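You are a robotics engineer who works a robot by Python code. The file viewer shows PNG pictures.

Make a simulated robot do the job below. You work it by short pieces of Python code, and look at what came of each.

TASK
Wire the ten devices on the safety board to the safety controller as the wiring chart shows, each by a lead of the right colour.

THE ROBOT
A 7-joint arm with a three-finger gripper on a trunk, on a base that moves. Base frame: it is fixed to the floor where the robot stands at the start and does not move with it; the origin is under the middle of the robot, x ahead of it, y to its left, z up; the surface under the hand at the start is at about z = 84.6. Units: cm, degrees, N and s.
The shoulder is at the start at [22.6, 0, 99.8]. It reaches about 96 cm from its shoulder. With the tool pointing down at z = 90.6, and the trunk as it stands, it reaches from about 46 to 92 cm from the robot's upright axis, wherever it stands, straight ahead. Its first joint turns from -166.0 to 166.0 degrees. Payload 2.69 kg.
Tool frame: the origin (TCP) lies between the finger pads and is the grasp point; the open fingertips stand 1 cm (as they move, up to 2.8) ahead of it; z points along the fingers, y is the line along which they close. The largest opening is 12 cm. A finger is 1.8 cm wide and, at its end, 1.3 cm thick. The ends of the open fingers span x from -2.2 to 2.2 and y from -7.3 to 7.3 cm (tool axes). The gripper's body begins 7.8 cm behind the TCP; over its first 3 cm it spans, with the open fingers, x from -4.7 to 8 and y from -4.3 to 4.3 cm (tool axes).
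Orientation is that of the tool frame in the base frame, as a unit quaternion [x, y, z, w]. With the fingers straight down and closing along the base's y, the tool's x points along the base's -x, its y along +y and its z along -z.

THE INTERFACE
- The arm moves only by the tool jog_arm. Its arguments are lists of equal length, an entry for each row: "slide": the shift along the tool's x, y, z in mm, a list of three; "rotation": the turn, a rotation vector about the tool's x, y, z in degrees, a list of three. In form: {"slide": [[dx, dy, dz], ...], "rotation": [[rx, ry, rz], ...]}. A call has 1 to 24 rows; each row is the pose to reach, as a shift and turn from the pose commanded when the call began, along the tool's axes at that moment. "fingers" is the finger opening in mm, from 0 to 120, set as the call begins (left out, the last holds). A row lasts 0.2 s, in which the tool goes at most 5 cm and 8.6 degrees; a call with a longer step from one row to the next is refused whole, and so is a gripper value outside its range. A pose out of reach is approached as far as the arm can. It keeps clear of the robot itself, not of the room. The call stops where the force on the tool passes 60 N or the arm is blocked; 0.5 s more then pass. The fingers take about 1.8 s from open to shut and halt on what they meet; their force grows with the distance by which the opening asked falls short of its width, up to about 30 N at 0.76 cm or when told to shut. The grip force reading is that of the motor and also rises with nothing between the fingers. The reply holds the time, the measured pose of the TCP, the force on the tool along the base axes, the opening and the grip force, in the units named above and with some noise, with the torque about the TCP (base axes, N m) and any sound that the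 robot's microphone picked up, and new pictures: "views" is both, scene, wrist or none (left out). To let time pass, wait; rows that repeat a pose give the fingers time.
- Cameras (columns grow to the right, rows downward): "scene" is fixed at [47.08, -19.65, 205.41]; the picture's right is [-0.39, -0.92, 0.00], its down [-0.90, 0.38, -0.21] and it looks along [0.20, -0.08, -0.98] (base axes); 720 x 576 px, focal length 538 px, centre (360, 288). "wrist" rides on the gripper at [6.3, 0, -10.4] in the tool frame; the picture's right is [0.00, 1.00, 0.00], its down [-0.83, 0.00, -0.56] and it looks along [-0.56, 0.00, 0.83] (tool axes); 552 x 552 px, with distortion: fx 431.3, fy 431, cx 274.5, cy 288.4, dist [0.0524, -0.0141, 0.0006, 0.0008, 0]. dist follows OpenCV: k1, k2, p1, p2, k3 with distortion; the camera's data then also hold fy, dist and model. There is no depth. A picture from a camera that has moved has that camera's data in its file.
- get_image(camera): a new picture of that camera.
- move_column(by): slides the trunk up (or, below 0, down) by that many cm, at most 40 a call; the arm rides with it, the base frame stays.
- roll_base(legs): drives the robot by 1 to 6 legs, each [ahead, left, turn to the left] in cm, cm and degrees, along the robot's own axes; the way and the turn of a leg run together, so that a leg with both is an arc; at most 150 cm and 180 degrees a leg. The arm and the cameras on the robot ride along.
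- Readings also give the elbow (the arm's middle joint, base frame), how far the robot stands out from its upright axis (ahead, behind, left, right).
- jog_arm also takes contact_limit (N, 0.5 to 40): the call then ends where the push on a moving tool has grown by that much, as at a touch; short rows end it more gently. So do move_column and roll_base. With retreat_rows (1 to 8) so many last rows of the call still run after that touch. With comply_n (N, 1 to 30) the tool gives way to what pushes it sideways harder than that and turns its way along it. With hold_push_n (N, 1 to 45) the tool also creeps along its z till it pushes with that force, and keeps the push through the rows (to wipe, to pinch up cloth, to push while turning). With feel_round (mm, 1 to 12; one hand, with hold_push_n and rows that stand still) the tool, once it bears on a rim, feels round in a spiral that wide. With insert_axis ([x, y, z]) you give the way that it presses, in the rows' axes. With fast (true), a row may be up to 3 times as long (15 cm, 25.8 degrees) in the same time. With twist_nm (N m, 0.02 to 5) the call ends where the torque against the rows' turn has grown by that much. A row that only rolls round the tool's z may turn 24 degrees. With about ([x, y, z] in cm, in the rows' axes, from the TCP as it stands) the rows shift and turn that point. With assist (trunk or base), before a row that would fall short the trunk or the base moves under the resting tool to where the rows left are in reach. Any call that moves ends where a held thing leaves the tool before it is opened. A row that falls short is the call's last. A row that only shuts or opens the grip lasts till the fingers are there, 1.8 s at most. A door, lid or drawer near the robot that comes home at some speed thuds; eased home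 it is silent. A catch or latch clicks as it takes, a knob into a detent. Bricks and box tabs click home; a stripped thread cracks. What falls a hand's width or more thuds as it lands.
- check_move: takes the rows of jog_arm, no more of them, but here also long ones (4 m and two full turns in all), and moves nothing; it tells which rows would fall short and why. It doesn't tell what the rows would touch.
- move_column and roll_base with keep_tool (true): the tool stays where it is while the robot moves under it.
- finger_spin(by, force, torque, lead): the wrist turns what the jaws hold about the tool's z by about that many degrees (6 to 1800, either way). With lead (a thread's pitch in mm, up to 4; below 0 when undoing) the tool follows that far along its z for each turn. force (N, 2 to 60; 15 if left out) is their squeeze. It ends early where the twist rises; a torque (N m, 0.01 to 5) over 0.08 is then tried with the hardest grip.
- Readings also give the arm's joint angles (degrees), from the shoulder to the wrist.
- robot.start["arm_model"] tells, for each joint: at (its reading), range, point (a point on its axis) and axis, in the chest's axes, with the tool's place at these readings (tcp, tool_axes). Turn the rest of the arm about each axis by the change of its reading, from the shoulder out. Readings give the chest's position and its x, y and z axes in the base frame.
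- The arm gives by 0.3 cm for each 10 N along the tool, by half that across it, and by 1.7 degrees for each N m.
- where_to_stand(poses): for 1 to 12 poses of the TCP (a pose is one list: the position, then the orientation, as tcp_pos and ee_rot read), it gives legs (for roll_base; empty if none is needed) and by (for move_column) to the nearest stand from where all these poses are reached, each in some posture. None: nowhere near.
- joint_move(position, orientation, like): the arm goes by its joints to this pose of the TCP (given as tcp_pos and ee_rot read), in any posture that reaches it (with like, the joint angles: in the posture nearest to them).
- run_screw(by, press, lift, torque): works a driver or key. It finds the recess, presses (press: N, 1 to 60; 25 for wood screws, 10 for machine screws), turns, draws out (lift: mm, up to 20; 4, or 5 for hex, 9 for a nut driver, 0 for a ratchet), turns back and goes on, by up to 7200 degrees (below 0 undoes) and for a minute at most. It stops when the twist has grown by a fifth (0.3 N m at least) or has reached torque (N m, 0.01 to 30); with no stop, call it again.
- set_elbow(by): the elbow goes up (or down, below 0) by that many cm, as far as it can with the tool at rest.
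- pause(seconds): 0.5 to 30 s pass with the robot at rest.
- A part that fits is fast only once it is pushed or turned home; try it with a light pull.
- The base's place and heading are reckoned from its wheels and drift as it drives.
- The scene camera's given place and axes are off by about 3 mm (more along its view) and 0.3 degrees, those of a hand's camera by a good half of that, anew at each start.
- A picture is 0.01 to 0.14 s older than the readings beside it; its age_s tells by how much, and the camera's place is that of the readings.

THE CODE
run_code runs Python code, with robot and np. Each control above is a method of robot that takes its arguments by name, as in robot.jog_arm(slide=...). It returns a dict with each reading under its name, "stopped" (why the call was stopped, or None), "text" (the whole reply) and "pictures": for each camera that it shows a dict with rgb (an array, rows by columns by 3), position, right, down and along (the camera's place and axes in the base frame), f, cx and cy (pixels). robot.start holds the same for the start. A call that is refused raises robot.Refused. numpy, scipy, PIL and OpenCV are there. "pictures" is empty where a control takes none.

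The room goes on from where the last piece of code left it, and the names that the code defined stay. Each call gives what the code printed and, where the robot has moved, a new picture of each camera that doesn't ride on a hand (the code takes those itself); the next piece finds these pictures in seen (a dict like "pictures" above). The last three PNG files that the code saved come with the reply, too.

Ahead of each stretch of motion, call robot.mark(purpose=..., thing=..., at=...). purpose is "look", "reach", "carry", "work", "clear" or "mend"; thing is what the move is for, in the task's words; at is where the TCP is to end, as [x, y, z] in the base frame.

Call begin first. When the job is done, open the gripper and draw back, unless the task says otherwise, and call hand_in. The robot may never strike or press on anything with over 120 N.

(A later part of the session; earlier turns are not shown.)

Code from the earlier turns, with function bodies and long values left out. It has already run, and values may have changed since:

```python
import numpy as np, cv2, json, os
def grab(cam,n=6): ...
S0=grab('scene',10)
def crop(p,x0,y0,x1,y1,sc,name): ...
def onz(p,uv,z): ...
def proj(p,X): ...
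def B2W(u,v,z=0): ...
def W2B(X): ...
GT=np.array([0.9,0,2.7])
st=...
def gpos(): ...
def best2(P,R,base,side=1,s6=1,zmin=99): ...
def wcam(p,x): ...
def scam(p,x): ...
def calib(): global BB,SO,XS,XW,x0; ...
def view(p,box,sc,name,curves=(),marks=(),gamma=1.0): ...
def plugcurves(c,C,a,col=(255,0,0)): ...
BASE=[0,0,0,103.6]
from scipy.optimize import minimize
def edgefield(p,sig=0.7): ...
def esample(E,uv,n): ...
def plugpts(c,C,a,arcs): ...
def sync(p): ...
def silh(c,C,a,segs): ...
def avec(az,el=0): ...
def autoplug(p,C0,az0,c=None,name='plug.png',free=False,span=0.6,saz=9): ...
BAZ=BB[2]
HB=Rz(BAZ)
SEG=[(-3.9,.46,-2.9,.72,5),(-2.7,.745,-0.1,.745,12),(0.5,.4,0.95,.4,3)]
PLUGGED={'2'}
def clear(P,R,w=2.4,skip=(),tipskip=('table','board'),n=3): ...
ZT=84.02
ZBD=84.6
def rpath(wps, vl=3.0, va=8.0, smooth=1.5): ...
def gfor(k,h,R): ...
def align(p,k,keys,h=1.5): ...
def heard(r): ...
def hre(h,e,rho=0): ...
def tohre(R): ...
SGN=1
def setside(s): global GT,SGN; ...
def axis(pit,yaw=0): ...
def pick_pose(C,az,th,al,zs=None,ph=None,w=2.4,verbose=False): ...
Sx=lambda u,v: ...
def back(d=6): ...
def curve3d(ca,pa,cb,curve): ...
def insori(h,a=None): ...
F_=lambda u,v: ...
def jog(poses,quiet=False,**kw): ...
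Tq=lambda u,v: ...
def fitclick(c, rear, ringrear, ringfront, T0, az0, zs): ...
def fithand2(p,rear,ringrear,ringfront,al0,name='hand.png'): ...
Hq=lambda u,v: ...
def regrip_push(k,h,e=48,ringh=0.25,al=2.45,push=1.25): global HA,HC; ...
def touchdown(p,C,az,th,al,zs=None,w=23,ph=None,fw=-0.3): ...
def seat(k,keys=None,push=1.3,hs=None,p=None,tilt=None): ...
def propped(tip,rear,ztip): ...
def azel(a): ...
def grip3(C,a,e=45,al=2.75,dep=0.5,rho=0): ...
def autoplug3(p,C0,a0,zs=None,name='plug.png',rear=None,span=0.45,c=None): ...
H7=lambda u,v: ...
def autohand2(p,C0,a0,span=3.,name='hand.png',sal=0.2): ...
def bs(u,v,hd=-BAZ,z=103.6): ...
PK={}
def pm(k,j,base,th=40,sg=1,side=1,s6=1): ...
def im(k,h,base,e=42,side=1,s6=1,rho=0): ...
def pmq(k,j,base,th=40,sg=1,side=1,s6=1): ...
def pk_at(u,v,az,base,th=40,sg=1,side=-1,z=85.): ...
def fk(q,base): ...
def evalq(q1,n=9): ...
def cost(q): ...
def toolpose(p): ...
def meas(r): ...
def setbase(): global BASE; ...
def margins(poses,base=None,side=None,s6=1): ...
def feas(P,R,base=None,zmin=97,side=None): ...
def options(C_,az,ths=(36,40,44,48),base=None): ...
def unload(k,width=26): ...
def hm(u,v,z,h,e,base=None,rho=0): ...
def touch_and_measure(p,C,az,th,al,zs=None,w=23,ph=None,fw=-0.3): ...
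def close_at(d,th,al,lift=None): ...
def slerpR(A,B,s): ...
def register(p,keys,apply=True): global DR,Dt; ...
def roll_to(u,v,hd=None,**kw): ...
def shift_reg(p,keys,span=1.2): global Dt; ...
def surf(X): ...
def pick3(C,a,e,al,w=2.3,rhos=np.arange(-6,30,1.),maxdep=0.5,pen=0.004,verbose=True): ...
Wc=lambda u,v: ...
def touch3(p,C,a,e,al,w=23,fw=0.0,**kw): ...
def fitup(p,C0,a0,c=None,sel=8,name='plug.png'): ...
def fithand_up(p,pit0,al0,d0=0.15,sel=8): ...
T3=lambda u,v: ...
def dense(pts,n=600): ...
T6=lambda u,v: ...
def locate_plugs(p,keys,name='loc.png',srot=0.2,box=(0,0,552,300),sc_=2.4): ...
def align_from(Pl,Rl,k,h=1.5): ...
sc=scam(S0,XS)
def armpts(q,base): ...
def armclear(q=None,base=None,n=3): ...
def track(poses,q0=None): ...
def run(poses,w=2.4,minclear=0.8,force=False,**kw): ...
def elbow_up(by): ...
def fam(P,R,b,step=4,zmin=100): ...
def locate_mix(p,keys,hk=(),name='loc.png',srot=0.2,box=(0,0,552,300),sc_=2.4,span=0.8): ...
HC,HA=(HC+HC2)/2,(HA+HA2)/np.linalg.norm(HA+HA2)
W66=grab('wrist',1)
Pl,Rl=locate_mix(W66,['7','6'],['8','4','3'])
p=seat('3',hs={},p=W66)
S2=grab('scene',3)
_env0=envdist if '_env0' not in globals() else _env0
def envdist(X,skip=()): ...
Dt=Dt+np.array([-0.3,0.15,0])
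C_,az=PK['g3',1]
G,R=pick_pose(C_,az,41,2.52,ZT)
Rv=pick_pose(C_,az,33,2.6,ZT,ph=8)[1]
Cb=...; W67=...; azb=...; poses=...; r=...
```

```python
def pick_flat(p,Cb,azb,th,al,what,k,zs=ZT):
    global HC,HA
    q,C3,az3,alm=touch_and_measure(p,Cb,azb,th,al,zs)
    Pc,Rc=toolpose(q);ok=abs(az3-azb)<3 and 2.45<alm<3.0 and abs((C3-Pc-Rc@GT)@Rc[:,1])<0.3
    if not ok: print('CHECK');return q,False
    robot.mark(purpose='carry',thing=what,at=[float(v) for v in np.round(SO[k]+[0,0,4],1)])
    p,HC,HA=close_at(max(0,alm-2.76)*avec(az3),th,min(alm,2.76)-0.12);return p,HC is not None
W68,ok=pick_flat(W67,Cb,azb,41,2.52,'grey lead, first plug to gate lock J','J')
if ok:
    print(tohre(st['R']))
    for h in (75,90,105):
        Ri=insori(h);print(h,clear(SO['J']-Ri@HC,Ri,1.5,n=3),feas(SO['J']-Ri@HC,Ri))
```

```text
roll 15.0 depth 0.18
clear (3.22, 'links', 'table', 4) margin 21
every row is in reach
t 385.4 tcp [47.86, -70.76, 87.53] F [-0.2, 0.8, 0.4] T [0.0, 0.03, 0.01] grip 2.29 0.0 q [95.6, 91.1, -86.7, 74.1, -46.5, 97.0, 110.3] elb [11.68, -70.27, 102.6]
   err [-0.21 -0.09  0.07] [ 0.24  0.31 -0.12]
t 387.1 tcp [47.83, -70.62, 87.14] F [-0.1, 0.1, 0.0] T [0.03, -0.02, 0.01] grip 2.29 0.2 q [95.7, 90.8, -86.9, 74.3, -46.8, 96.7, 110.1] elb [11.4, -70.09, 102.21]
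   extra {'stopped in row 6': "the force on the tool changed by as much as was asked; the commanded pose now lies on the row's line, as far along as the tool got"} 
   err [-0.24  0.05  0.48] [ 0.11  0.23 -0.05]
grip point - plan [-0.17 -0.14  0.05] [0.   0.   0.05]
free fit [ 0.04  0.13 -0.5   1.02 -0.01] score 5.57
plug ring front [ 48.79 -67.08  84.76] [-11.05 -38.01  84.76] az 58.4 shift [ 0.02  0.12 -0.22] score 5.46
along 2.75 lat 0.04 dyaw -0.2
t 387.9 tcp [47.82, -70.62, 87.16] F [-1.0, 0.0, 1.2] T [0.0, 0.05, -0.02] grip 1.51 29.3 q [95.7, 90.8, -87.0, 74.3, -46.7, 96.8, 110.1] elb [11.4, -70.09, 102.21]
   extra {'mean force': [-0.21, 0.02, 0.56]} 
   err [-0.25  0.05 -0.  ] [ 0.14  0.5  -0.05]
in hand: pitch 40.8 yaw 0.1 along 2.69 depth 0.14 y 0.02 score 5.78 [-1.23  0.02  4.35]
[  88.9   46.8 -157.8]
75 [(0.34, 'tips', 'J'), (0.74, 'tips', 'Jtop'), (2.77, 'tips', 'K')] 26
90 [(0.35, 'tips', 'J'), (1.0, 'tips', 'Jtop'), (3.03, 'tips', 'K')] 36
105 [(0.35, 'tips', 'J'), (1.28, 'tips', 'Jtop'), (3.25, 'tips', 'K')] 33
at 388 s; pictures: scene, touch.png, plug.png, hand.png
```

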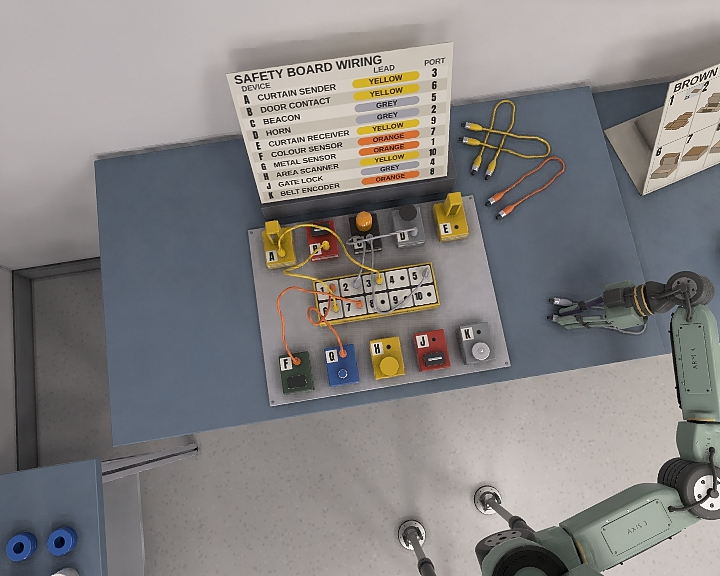

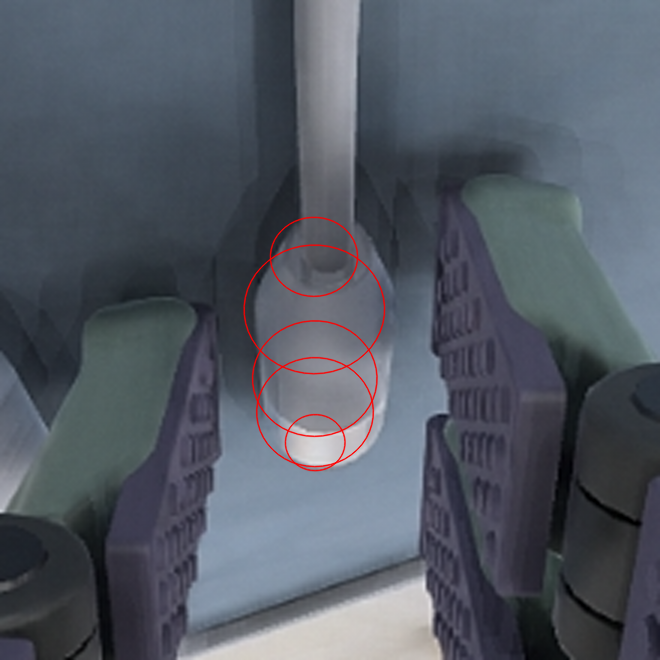

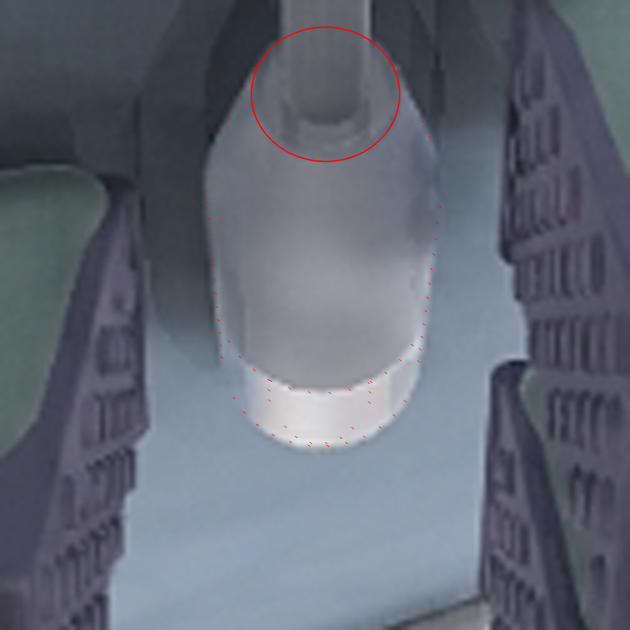

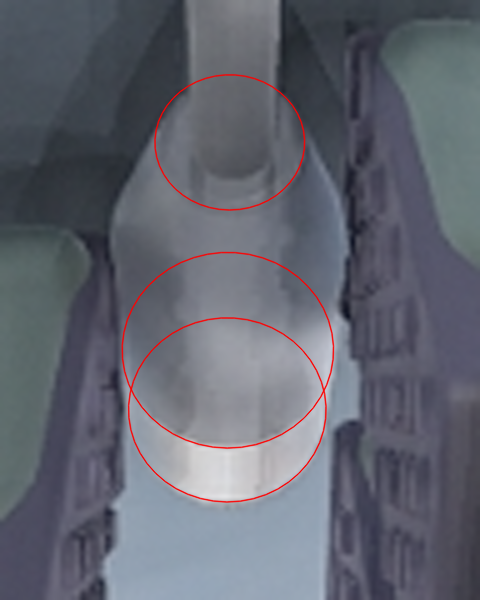

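```python
Ri=insori(78)
wps=[(gpos()+HB@[0.5,0.5,4],st['R']),(B2W(-8,-33,94.5),hre(85,46,145)),(B2W(-6.5,-24,97),hre(80,43,75)),(B2W(-9,-14,97.5),hre(78,41,10)),(gfor('J',5.0,Ri),Ri)]
poses=rpath(wps,vl=3.0,va=8.4)
r=run(poses,w=1.5,minclear=0.5)
if r:
    W69=grab('wrist',1);crop(W69,0,0,552,552,2,'w.png');S2=grab('scene',2);fs=view(S2,(380,230,600,390),5,'s.png');HC2,HA2=autohand2(W69,HC,HA)
```

```text
27 rows; clear (4.17, 'links', 'table', 0) arm (9.2, 'table', 9, 26) margins [23, 22, 21, 22, 23, 23, 24, 24, 25, 25, 26, 26, 28, 29, 30, 31, 32, 33, 34, 35, 36, 37, 37, 38, 35, 31, 30] q end [ 81.  67. -55. 116. -70.  89. -29.]
every row is in reach
t 391.2 tcp [54.22, -58.77, 98.2] F [0.3, 0.3, 0.3] T [0.02, 0.01, -0.01] grip 1.51 30.5 q [88.9, 83.3, -63.3, 90.2, -55.4, 94.8, 40.3] elb [15.41, -69.76, 99.05]
   err [-0.17 -0.09  0.03] [ 0.02  0.41 -0.35]
t 394.3 tcp [53.66, -41.91, 96.89] F [0.1, 1.0, -0.9] T [-0.01, -0.02, -0.03] grip 1.51 29.5 q [81.5, 66.7, -54.9, 117.5, -70.0, 88.6, -27.8] elb [19.41, -67.02, 89.26]
   err [-0.09  0.04 -0.05] [ 0.05  0.14 -0.35]
arm clear now [(9.3, 'table', 9)]
in hand: pitch 40.6 yaw -1.1 along 2.64 depth 0.16 y 0.03 score 6.05 [-1.21 -0.02  4.29]
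at 395 s; pictures: scene, w.png, s.png, hand.png
```

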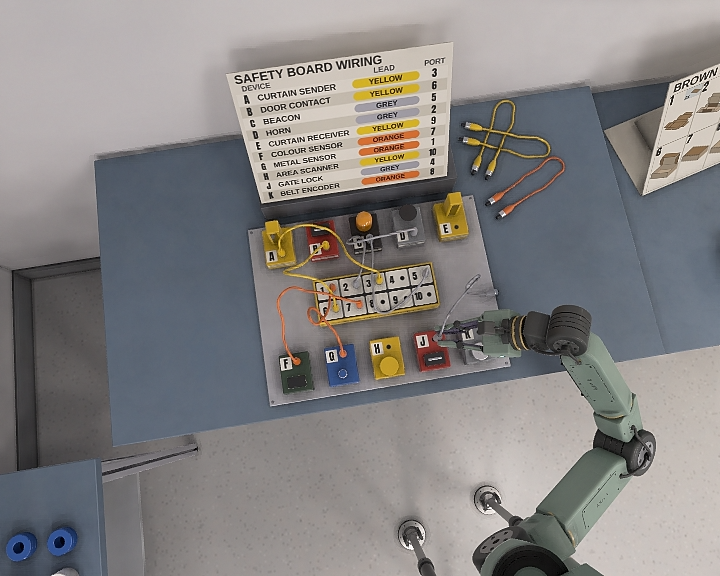

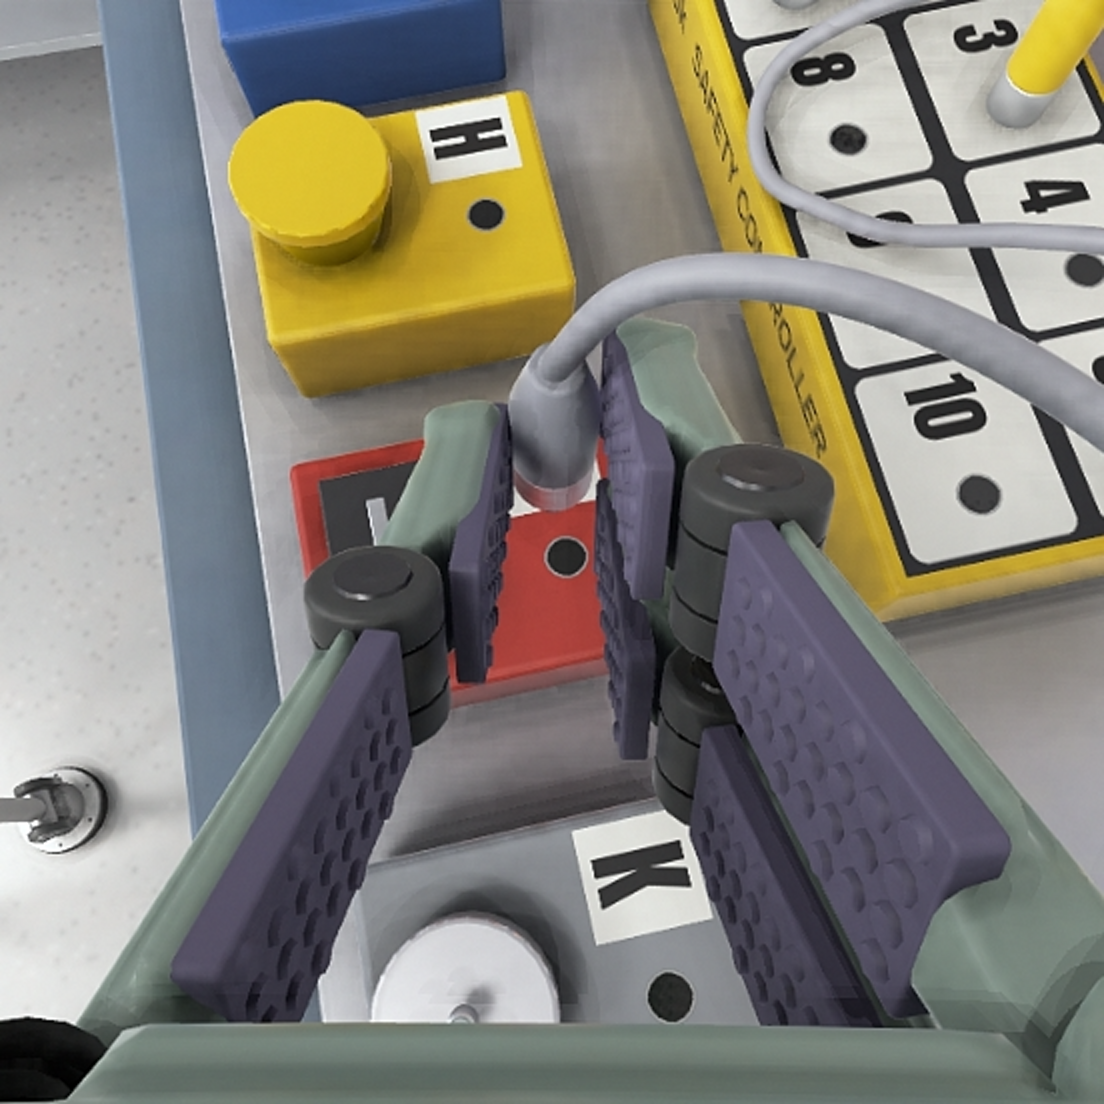

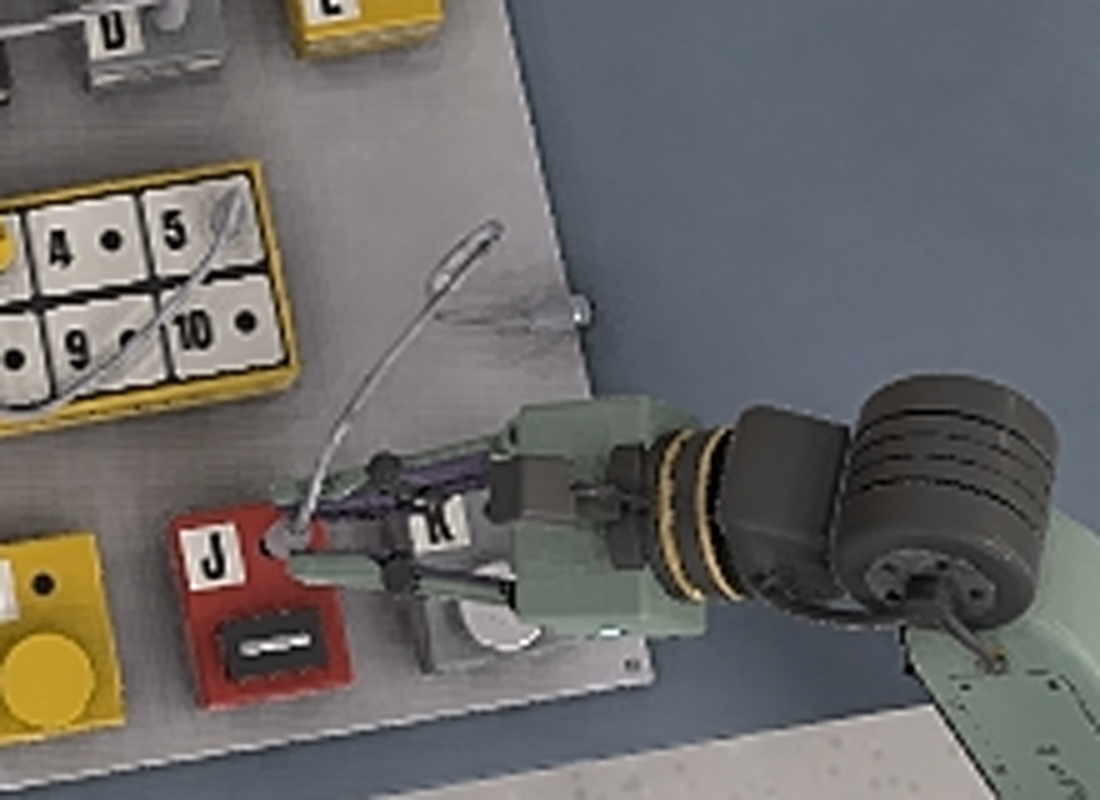

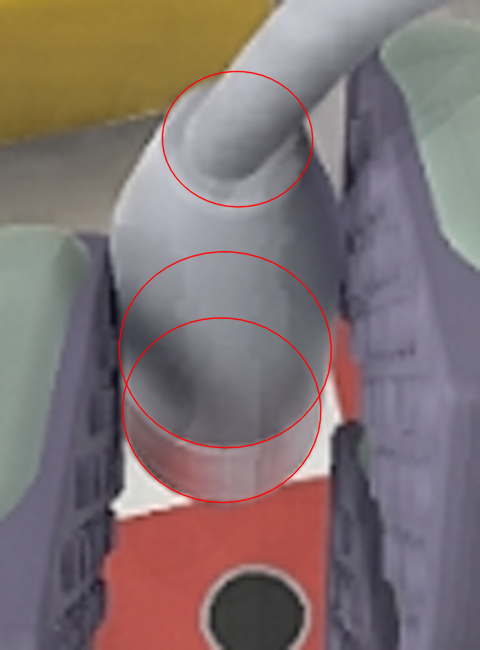

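```python
register(W69,['H','J','K','10','8']);HC,HA=HC2,HA2
r=align(W69,'J',None);print(armclear())
p=seat('J');print(heard(st['last']),armclear())
view(p,(100,60,552,400),2.2,'w.png');S2=grab('scene',8);fs=view(S2,(420,255,520,355),10,'s.png')
```

```text
H off [-0.11 -0.06] score 97 [242.58 106.8 ]
J off [-0.03 -0.07] score 98 [282.8  277.93]
K off [ 0.03 -0.07] score 98 [334.64 497.97]
10 off [-0.03 -0.01] score 84 [489.14 246.76]
8 off [-0.11 -0.01] score 97 [423.62  69.25]

yaw -0.36 shift [0.05 0.04] res [0.   0.01 0.02 0.01 0.02]
base [-78.14 -19.21   0.  ] 13.515917703203664
holes {'H': ([0.0, -0.01], 97), 'J': ([0.01, 0.0], 98), 'K': ([0.02, 0.02], 98), '8': ([-0.01, -0.01], 97), '10': ([-0.01, -0.01], 84)}
locate shift [-0.01 -0.    0.03 -0.03 -0.   -0.01] res 0.28
now: ring - hole [-0.26  0.2   5.19] axis [-0.02  0.01 -1.  ]
t 395.7 tcp [53.74, -42.02, 93.06] F [-0.4, 0.2, -1.1] T [-0.03, 0.0, -0.01] grip 1.51 30.0 q [83.7, 62.1, -58.5, 119.3, -74.2, 87.6, -31.4] elb [18.22, -66.05, 86.45]
   err [ 0.08 -0.03 -0.31] [ 0.16 -0.02  0.07]
[(9.0, 'table', 12), (13.1, 'Ktop', 18), (13.8, 'K', 16)]
holes {'H': ([0.01, -0.2], 102), '9': ([0.0, -0.14], 55), '10': ([-0.02, -0.17], 90)}
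locate shift [ 0.01  0.15  0.05 -0.02  0.14  0.04] res 0.77
ring - hole [0.06 0.08 1.5 ]
t 397.7 tcp [53.62, -42.25, 92.55] F [-0.4, 0.2, 3.3] T [0.11, -0.01, -0.03] grip 1.51 30.0 q [84.3, 61.1, -59.2, 119.5, -74.8, 87.5, -32.2] elb [17.79, -65.27, 85.63]
   err [-0.06 -0.25  0.08] [ 0.16 -0.37  0.01]
finger gap 0.29, tilt 2 -> 0.36
t 400.5 tcp [53.7, -42.25, 91.58] F [1.7, 2.1, 27.2] T [0.63, -0.3, 0.0] grip 1.51 29.9 q [85.1, 60.2, -60.4, 119.9, -76.0, 87.4, -33.3] elb [17.39, -65.43, 85.3]
   extra {'heard': 'snap'} 
   err [ 0.01 -0.29  0.92] [ 1.34 -1.6  -0.19]
snap [(8.5, 'table', 13), (11.9, 'Ktop', 18), (12.9, 'K', 16)]
at 401 s; pictures: scene, w.png, s.png
```

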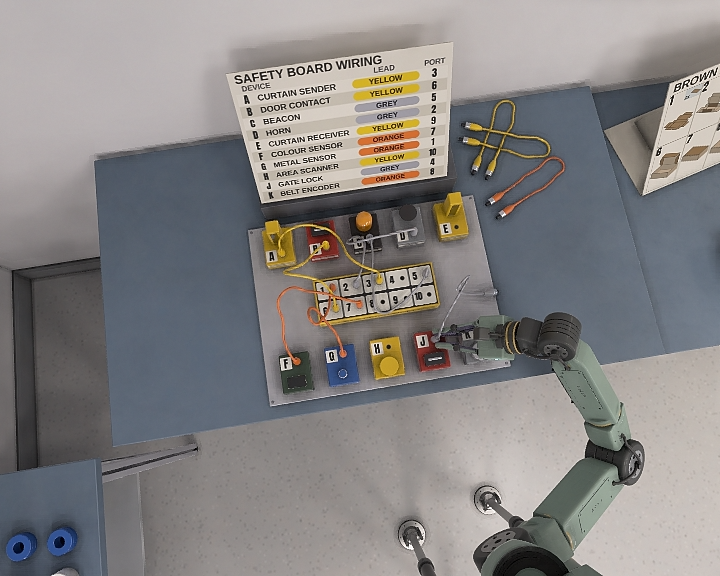

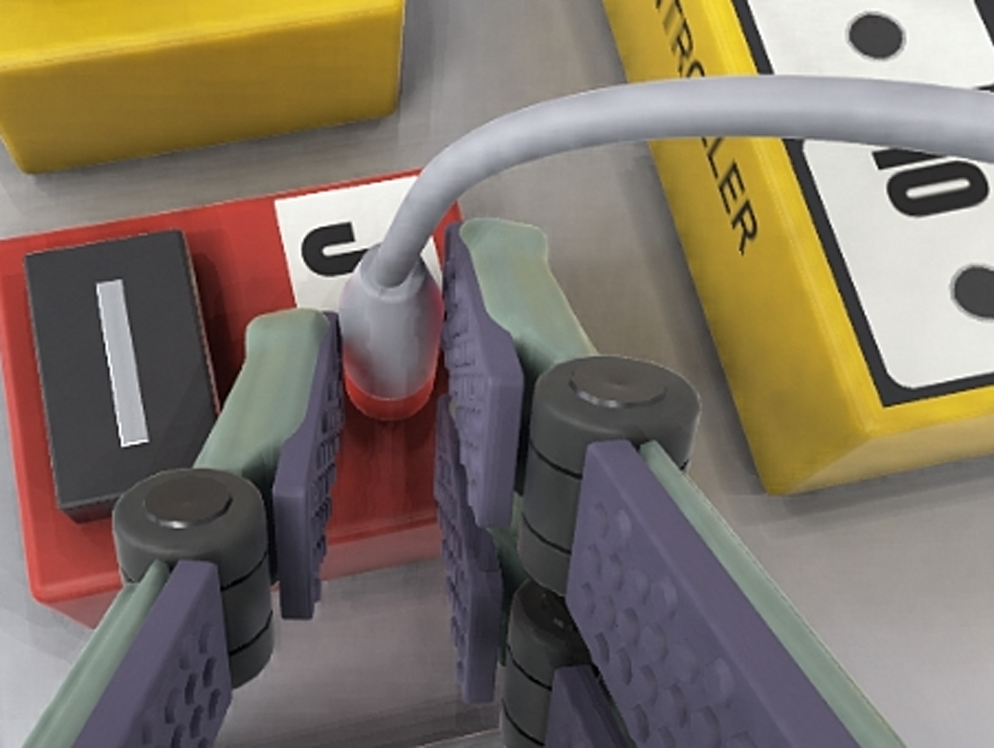

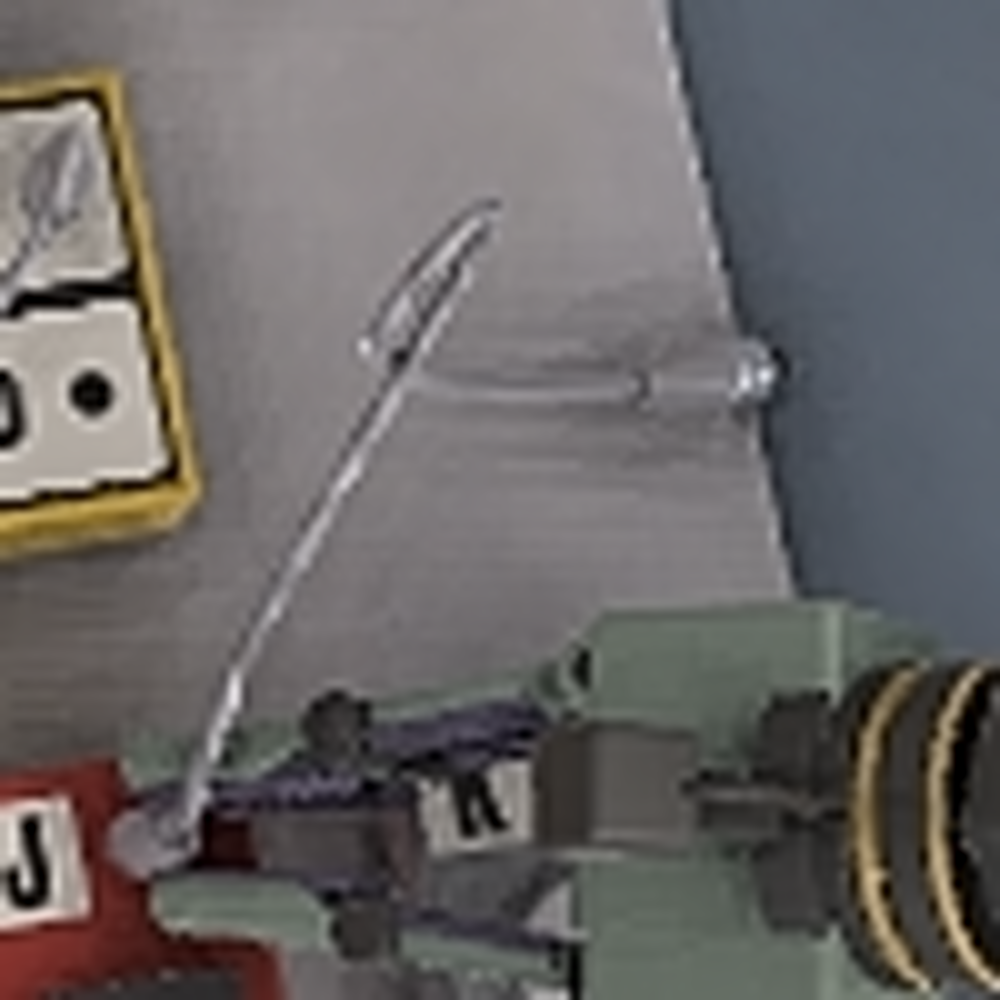

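```python
view(S2,(468,278,508,308),22,'s.png',gamma=1.2)
sc=scam(S0,XS);C_,a_=propped(fs(785,369),fs(645,388),84.35);print(W2B(C_),azel(a_)[0]-BAZ,azel(a_)[1])
view(S2,(468,278,508,308),22,'s2.png',plugcurves(sc,C_,a_))
PLUGGED.add('J')
for sg in (1,-1):
    setside(sg);G,R=pick3(C_,a_,43,2.7);m,q,E=best2(G-R@GT,R,BASE,-1,1,90);print(sg,tohre(R),clear(G-R@GT,R,2.3,n=2),int(m),np.round(q),W2B(E))
setside(1)
```

```text
[ -3.61 -26.48  85.01] -83.98802551024372 -36.70216530819241
roll 0.0 depth 0.50
1 [ -84.    83.7 -180. ] [(4.28, 'links', 'K'), (4.36, 'tips', 'K')] 19 [ 71. 102. -87.  96. -83.  95. -58.] [-34.36 -41.75 110.6 ]
roll 0.0 depth 0.50
-1 [-84.   83.7  -0. ] [(3.93, 'links', 'K'), (3.99, 'tips', 'K')] 19 [ 71. 102. -87.  96. -83.  95. 122.] [-34.36 -41.75 110.6 ]
at 401 s; pictures: s.png, s2.png
```

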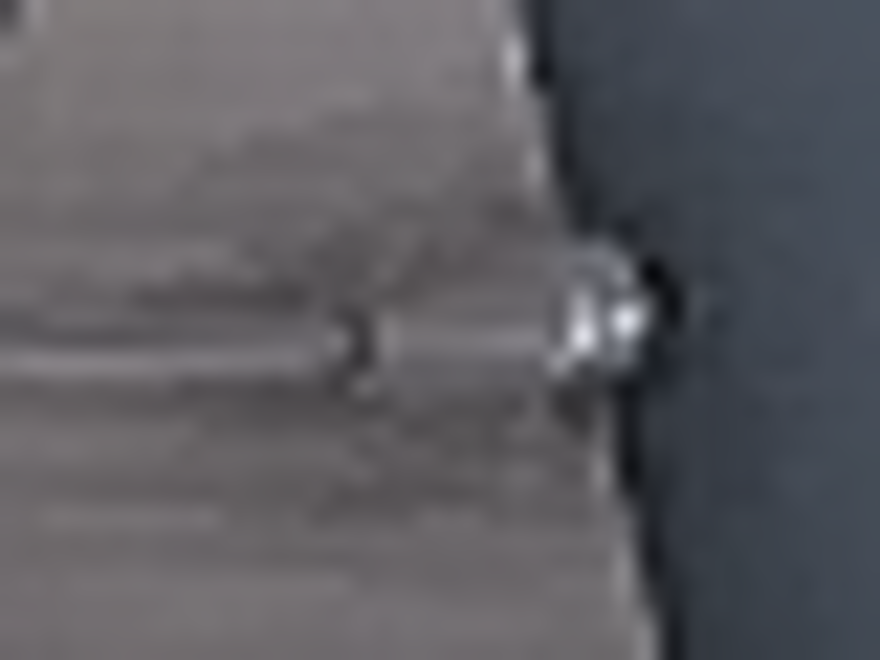

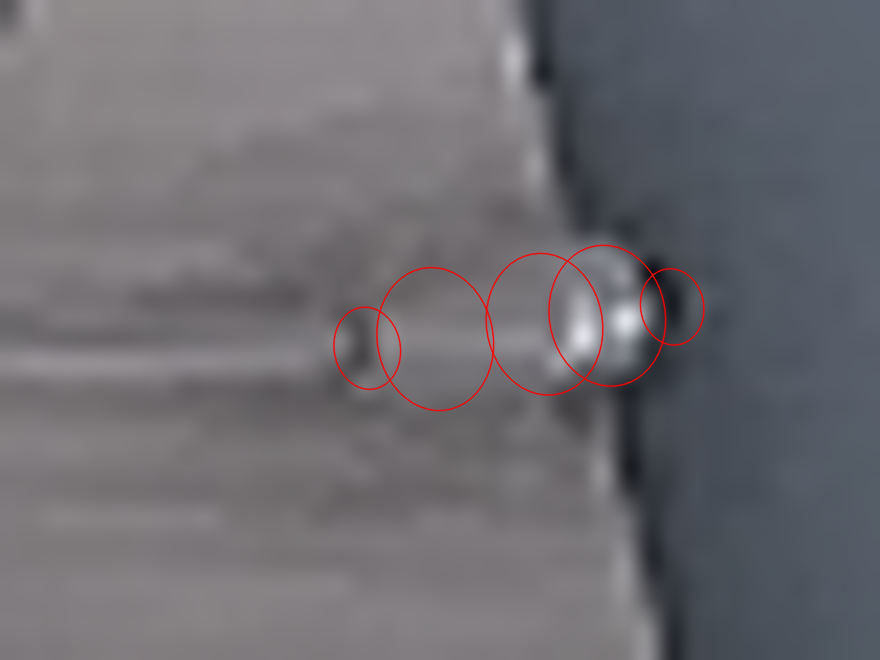

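```python
unload('J',width=24)
setside(1);C_=C_-0.1*avec(azel(a_)[0]);G,R=pick3(C_,a_,43,2.7)
poses=rpath([back(6),(B2W(-10,-23,98),slerpR(st['R'],R,0.6)),(G-5.5*R[:,2]+HB@[0,-0.8,0],R)],vl=3.0)
robot.mark(purpose='reach',thing='grey lead, second plug (for port 4)',at=[float(v) for v in np.round(G-R@GT,1)])
r=run(poses,w=2.4,minclear=0.3)
if r:
    W70=grab('wrist',1);view(W70,(0,0,552,552),2,'w.png',plugcurves(wcam(W70,XW),C_,a_))
```

```text
t 401.3 tcp [53.77, -42.17, 91.66] F [-0.3, 0.6, -2.8] T [-0.02, 0.01, -0.04] grip 1.51 29.2 q [84.2, 61.8, -60.2, 119.7, -76.0, 88.2, -32.1] elb [17.86, -65.87, 86.01]
   err [ 0.08 -0.21 -0.14] [-0.13 -0.26  0.24]
roll 0.0 depth 0.50
11 rows; clear (0.5, 'tips', 'Jtop', 0) arm (9.2, 'table', 12, 0) margins [28, 29, 32, 32, 28, 23, 19, 18, 17, 16, 15] q end [ 69. 100. -76.  92. -84. 106. -59.]
every row is in reach
t 404.8 tcp [59.41, -56.1, 94.39] F [0.0, -0.6, -0.7] T [0.01, -0.02, 0.03] grip 2.4 0.0 q [71.0, 107.7, -82.8, 92.6, -77.1, 99.5, -59.3] elb [25.89, -64.68, 112.89]
   err [-0.11 -0.08 -0.08] [ 0.14  0.22 -0.16]
arm clear now [(21.0, 'plug5', 19)]
at 405 s; pictures: scene, w.png
```

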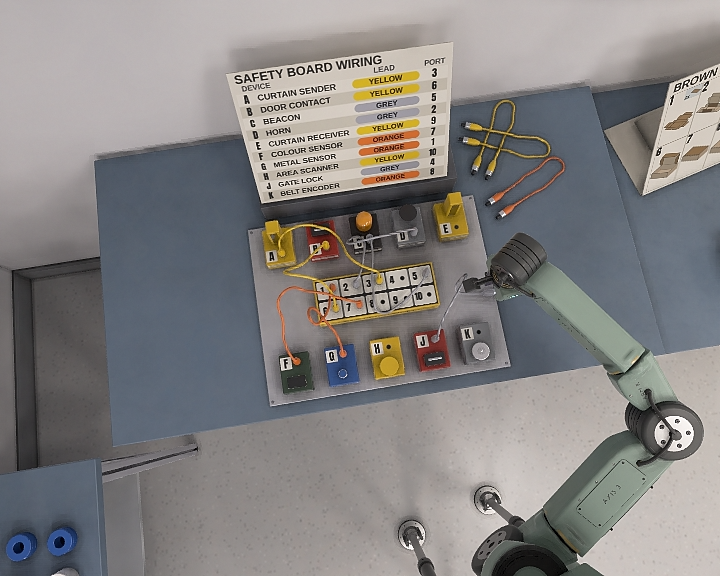

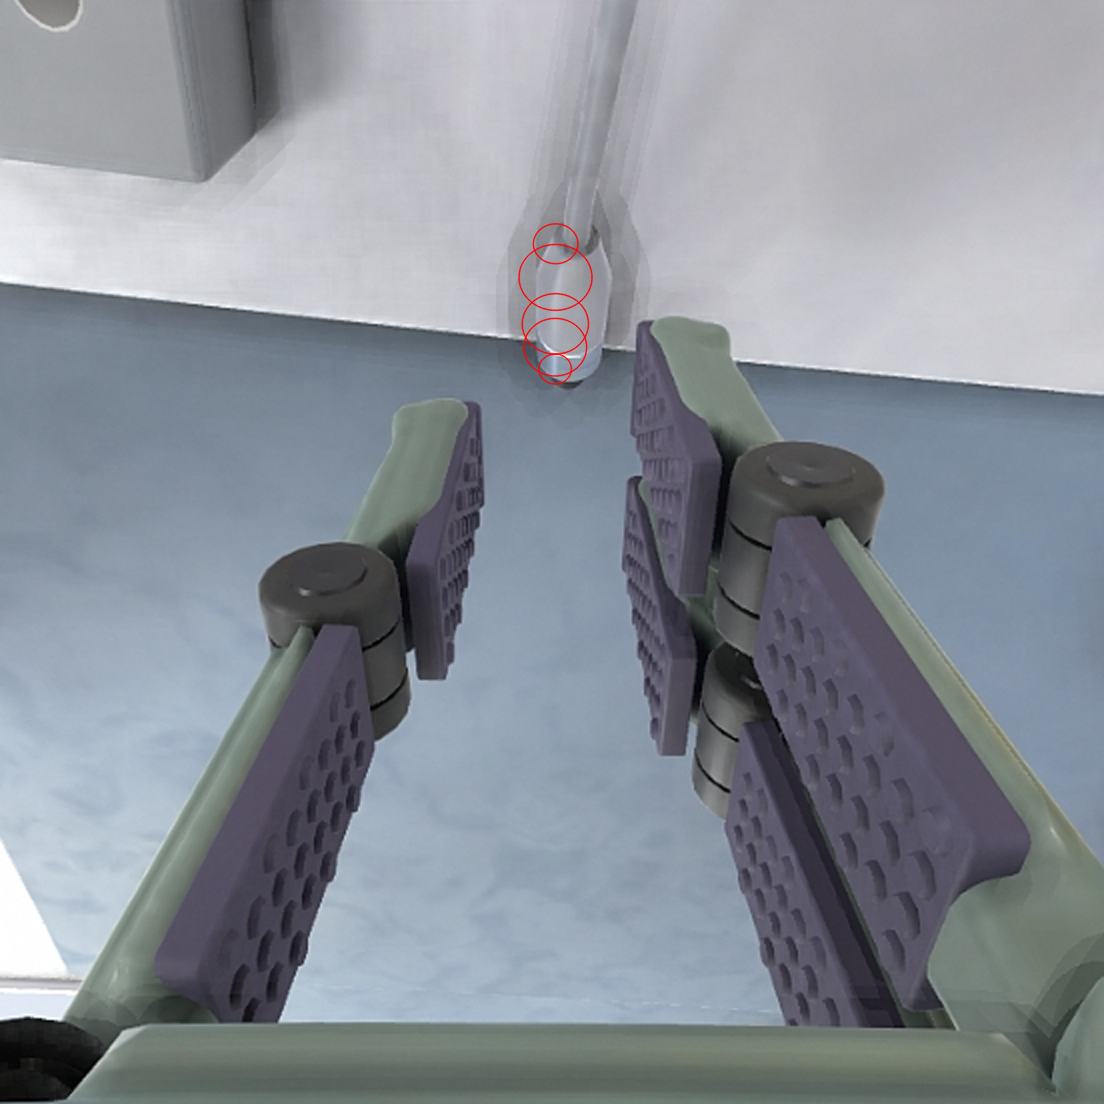

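```python
W70=grab('wrist',8)
def enhance(p,box,sc,name,lo=None,hi=None):
    x0,y0,x1,y1=box;a=p['rgb'][y0:y1,x0:x1];lo=np.percentile(a,1) if lo is None else lo;hi=np.percentile(a,99.5) if hi is None else hi
    q=dict(p);q['rgb']=(p['rgb']-lo)/(hi-lo)*255;return view(q,box,sc,name)
fw=enhance(W70,(250,95,325,205),9,'w.png')
C3,a3=autoplug3(W70,C_+HB@[0.35,-0.2,0],avec(azel(a_)[0]-3,-36),zs=ZT,rear=Wc(578,240))
c=wcam(W70,XW);print('edge',[W2B(onz(c,Wc(*uv),ZBD)) for uv in ((0,282),(520,338),(760,361),(1100,394))])
```

```text
plug ring front [ -3.27 -26.55  84.96] az -85.8 el -33.3 shift [-0.06 -0.03  1.19  2.75 -0.03] score 4.85
edge [array([-16.18, -26.48,  84.6 ]), array([ -4.44, -26.44,  84.6 ]), array([  1.35, -26.42,  84.6 ]), array([  9.72, -26.45,  84.6 ])]
at 405 s; pictures: w.png, plug.png
```

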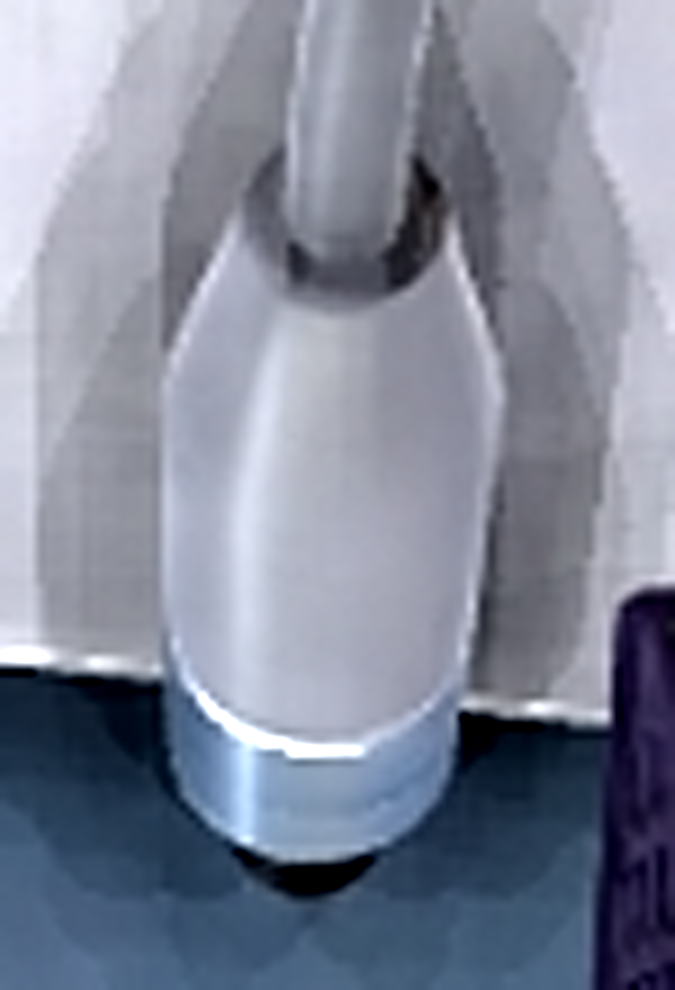

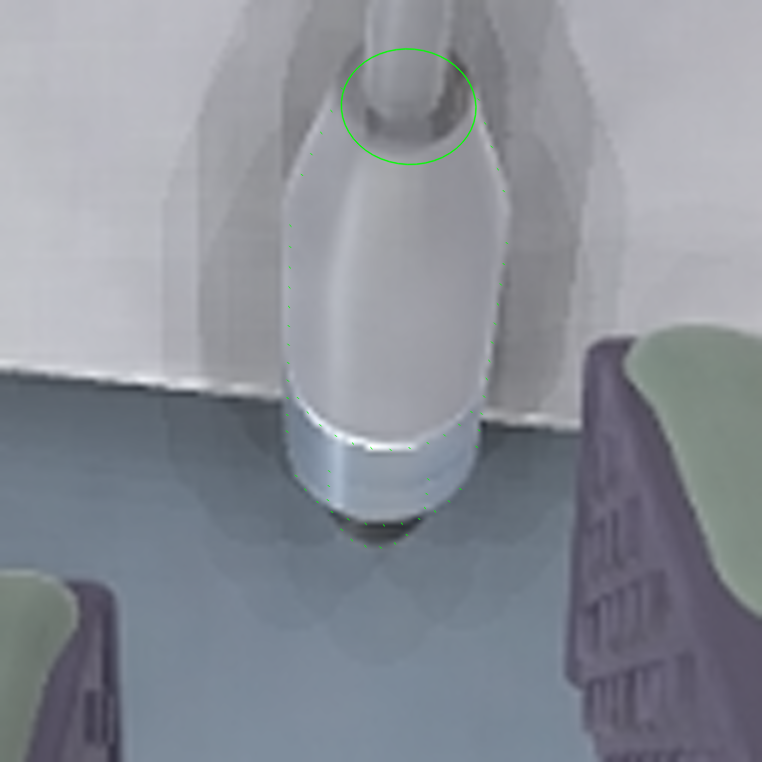

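```python
Ca,aa=autoplug3(W70,C3+[0,0,0.25],a3,zs=None,rear=fw(343,218),span=0.3)
sync(W70);G,R=pick3(Ca,aa,43,2.72,maxdep=0.42);print(W2B(G),clear(G-R@GT,R,2.4,tipskip=(),n=3))
poses=rpath([(G+[0,0,2.2]+0.3*avec(azel(aa)[0]),R),(G,R)],vl=1.8)
r=run(poses,w=2.4,minclear=0.2,contact_limit=4)
q=grab('wrist',4);view(q,(170,100,390,320),4,'touch.png',plugcurves(wcam(q,XW),Ca,aa));Pc,Rc=toolpose(q);print(Pc+Rc@GT-G)
```

```text
plug ring front [ -3.3  -26.31  85.42] az -84.9 el -33.9 shift [-0.23 -0.03  0.92 -0.65  0.23] score 5.24
roll 0.0 depth 0.42
[ -3.52 -23.83  86.59] [(1.78, 'tips', 'board'), (2.36, 'tips', 'table'), (4.56, 'tips', 'K')]
5 rows; clear (4.56, 'tips', 'K', 4) arm (15.7, 'plug5', 19, 4) margins [15, 16, 17, 18, 18] q end [ 69. 105. -87.  95. -83.  96. -56.]
every row is in reach
t 407.1 tcp [59.95, -55.56, 89.17] F [-0.1, 0.7, 0.7] T [0.0, 0.02, -0.01] grip 2.4 0.0 q [69.9, 105.1, -87.4, 96.1, -82.0, 95.8, -55.5] elb [26.74, -65.26, 110.87]
   err [-0.05  0.13 -0.23] [ 0.22 -0.09  0.16]
arm clear now [(15.7, 'plug5', 19)]
[-0.08  0.28 -0.11]
at 407 s; pictures: scene, plug.png, touch.png
```

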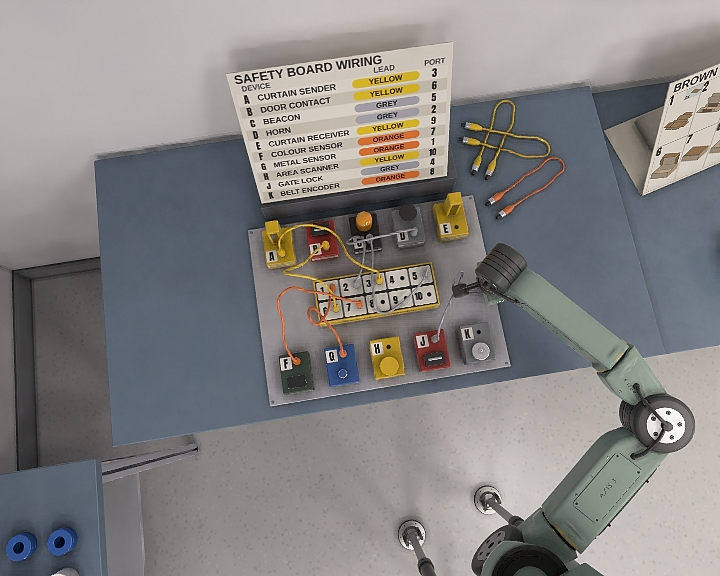

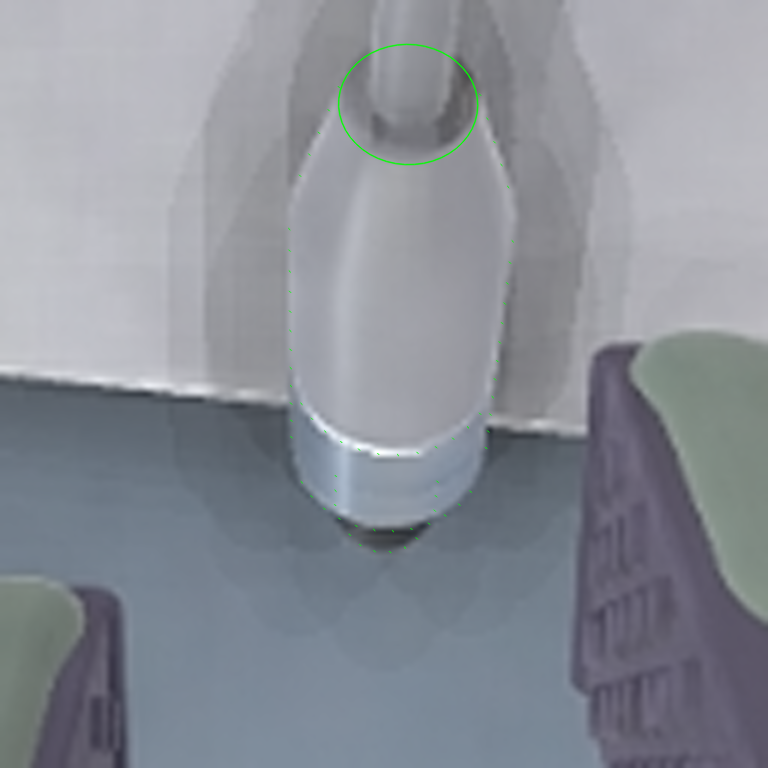

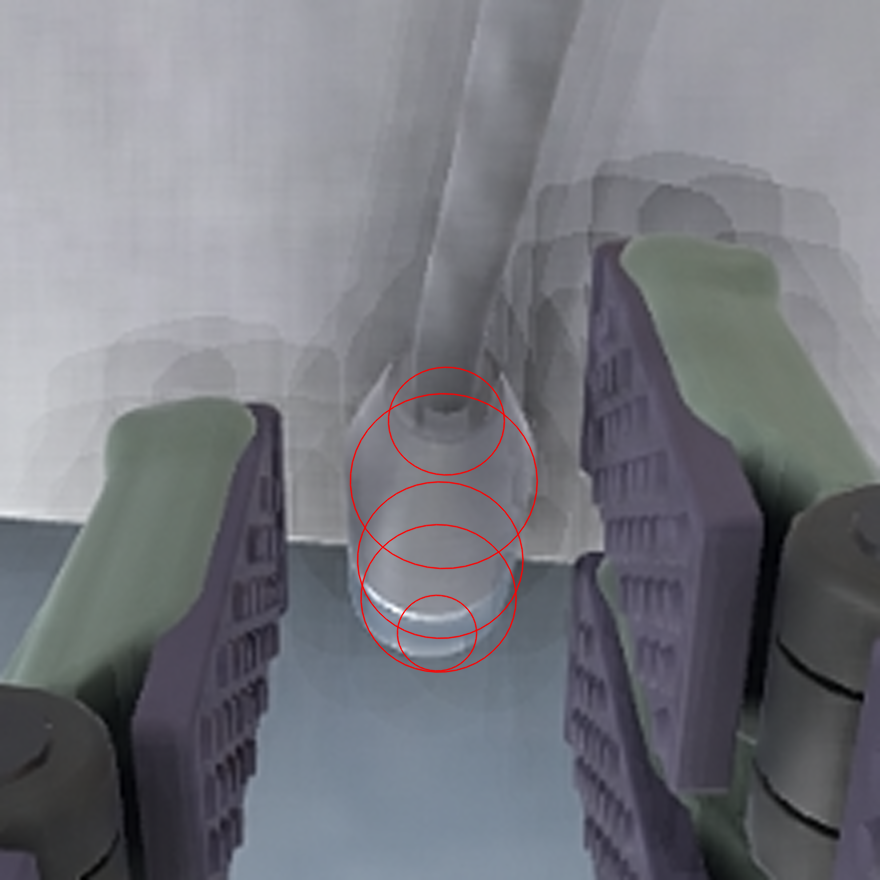

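```python
def fit2(ps,C0,a0,rears=None,name='plug.png'):
    cs=[wcam(p,XW) for p in ps];Es=[edgefield(p) for p in ps];az0,el0=azel(a0)
    def un(x):
        a=avec(az0+x[3],el0+x[4]);return C0-1.5*a0+x[:3]+1.5*a,a
    def cost(x):
        C,a=un(x);k=0
        for i,(c,E) in enumerate(zip(cs,Es)):
            u1,n1=silh(c,C,a,SEG);u2,n2=plugpts(c,C,a,[(0,.745,-70,70,14),(-1.1,.745,-70,70,14)]);k-=esample(E,np.vstack([u1,u2]),np.vstack([n1,n2])).mean()
            if rears is not None: k+=0.1*np.sum((proj(c,C-4*a)[0]-rears[i])**2)
        return k
    d0=cs[0]['position']-C0;d0/=np.linalg.norm(d0)
    s=min([minimize(cost,np.r_[d0*t,0,e],method='Nelder-Mead',options=dict(xatol=3e-3,fatol=1e-3,initial_simplex=np.r_[d0*t,0,e]+np.vstack([np.zeros(5),np.diag([.05,.05,.08,1.5,2])]))) for t in (-.8,-.5,-.25,0,.25) for e in (-3,3)],key=lambda s:s.fun)
    C,a=un(s.x);print(W2B(C),azel(a)[0]-BAZ,azel(a)[1],-s.fun);view(ps[-1],(200,130,360,300),5,name,plugcurves(cs[-1],C,a));return C,a
Tq=lambda u,v:np.array([170+(u+.5)/4-.5,100+(v+.5)/4-.5])
Cf,af=fit2([W70,q],Ca,aa,[fw(343,218),Tq(445,388)])
def relplug(p,C,a):
    Pc,Rc=toolpose(p);at=Rc.T@a;Ct=Rc.T@(C-Pc);n=np.array([at[2],0,-at[0]])*SGN;print('pitch %.1f yaw %.1f along %.2f depth %.2f y %.2f'%(np.degrees(np.arcsin(at[2])),np.degrees(np.arcsin(at[1])),(Ct-GT)@at,-(Ct-GT)@n,Ct[1]));return Ct,at
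relplug(q,Cf,af);
```

```text
[ -3.3  -26.54  84.94] -85.79673948435729 -31.59762451799312 8.207765280753664
pitch 40.3 yaw -1.0 along 3.35 depth 0.26 y 0.08
at 407 s; pictures: plug.png
```

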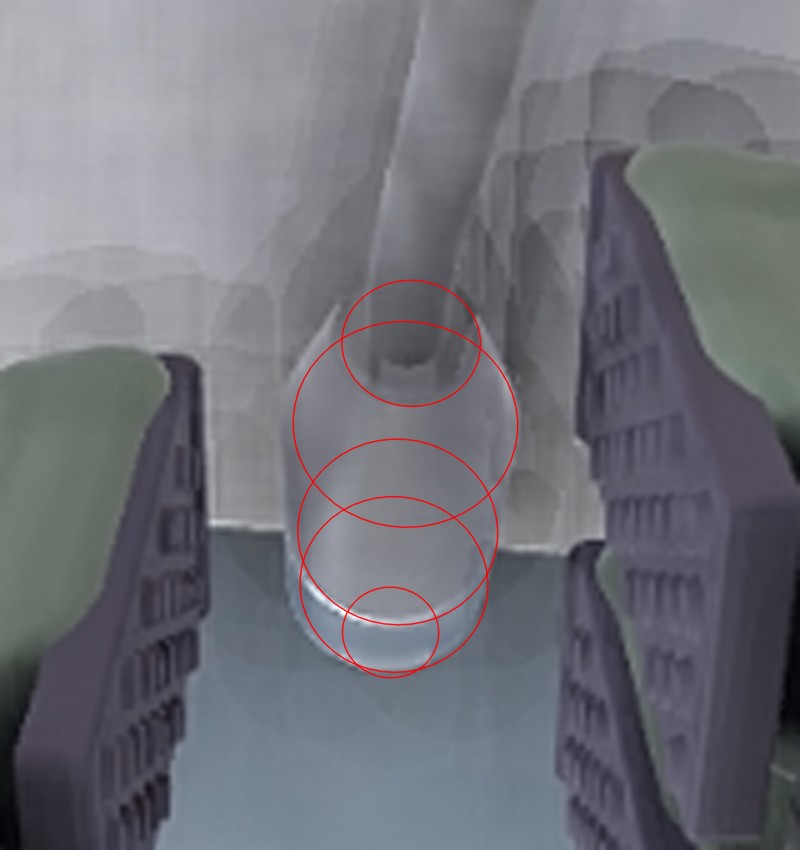

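```python
robot.mark(purpose='carry',thing='grey lead, second plug to port 4',at=[float(v) for v in np.round(SO['4']+[0,0,4],1)])
r=jog([(st['P'],st['R'])],fingers=0)
W71=grab('wrist',4);fw=enhance(W71,(232,155,328,285),7,'h.png',lo=40,hi=190)
C0=GT+axis(42)*2.75-np.array([np.sin(np.radians(42)),0,np.cos(np.radians(42))])*0.45
HC,HA=autohand2(W71,C0,axis(42),sal=0.4)
```

```text
t 407.9 tcp [60.04, -55.73, 89.17] F [-0.7, 0.5, 0.5] T [0.0, 0.01, -0.02] grip 1.5 29.4 q [70.1, 105.1, -87.4, 96.1, -82.0, 95.8, -55.6] elb [26.61, -65.09, 110.7]
   extra {'mean force': [-0.16, 0.34, 0.17]} 
   err [ 0.04 -0.04 -0.23] [ 0.22 -0.09  0.16]
in hand: pitch 40.2 yaw -0.2 along 2.86 depth 0.31 y 0.02 score 5.61 [-1.48  0.02  4.31]
at 408 s; pictures: scene, h.png, hand.png
```

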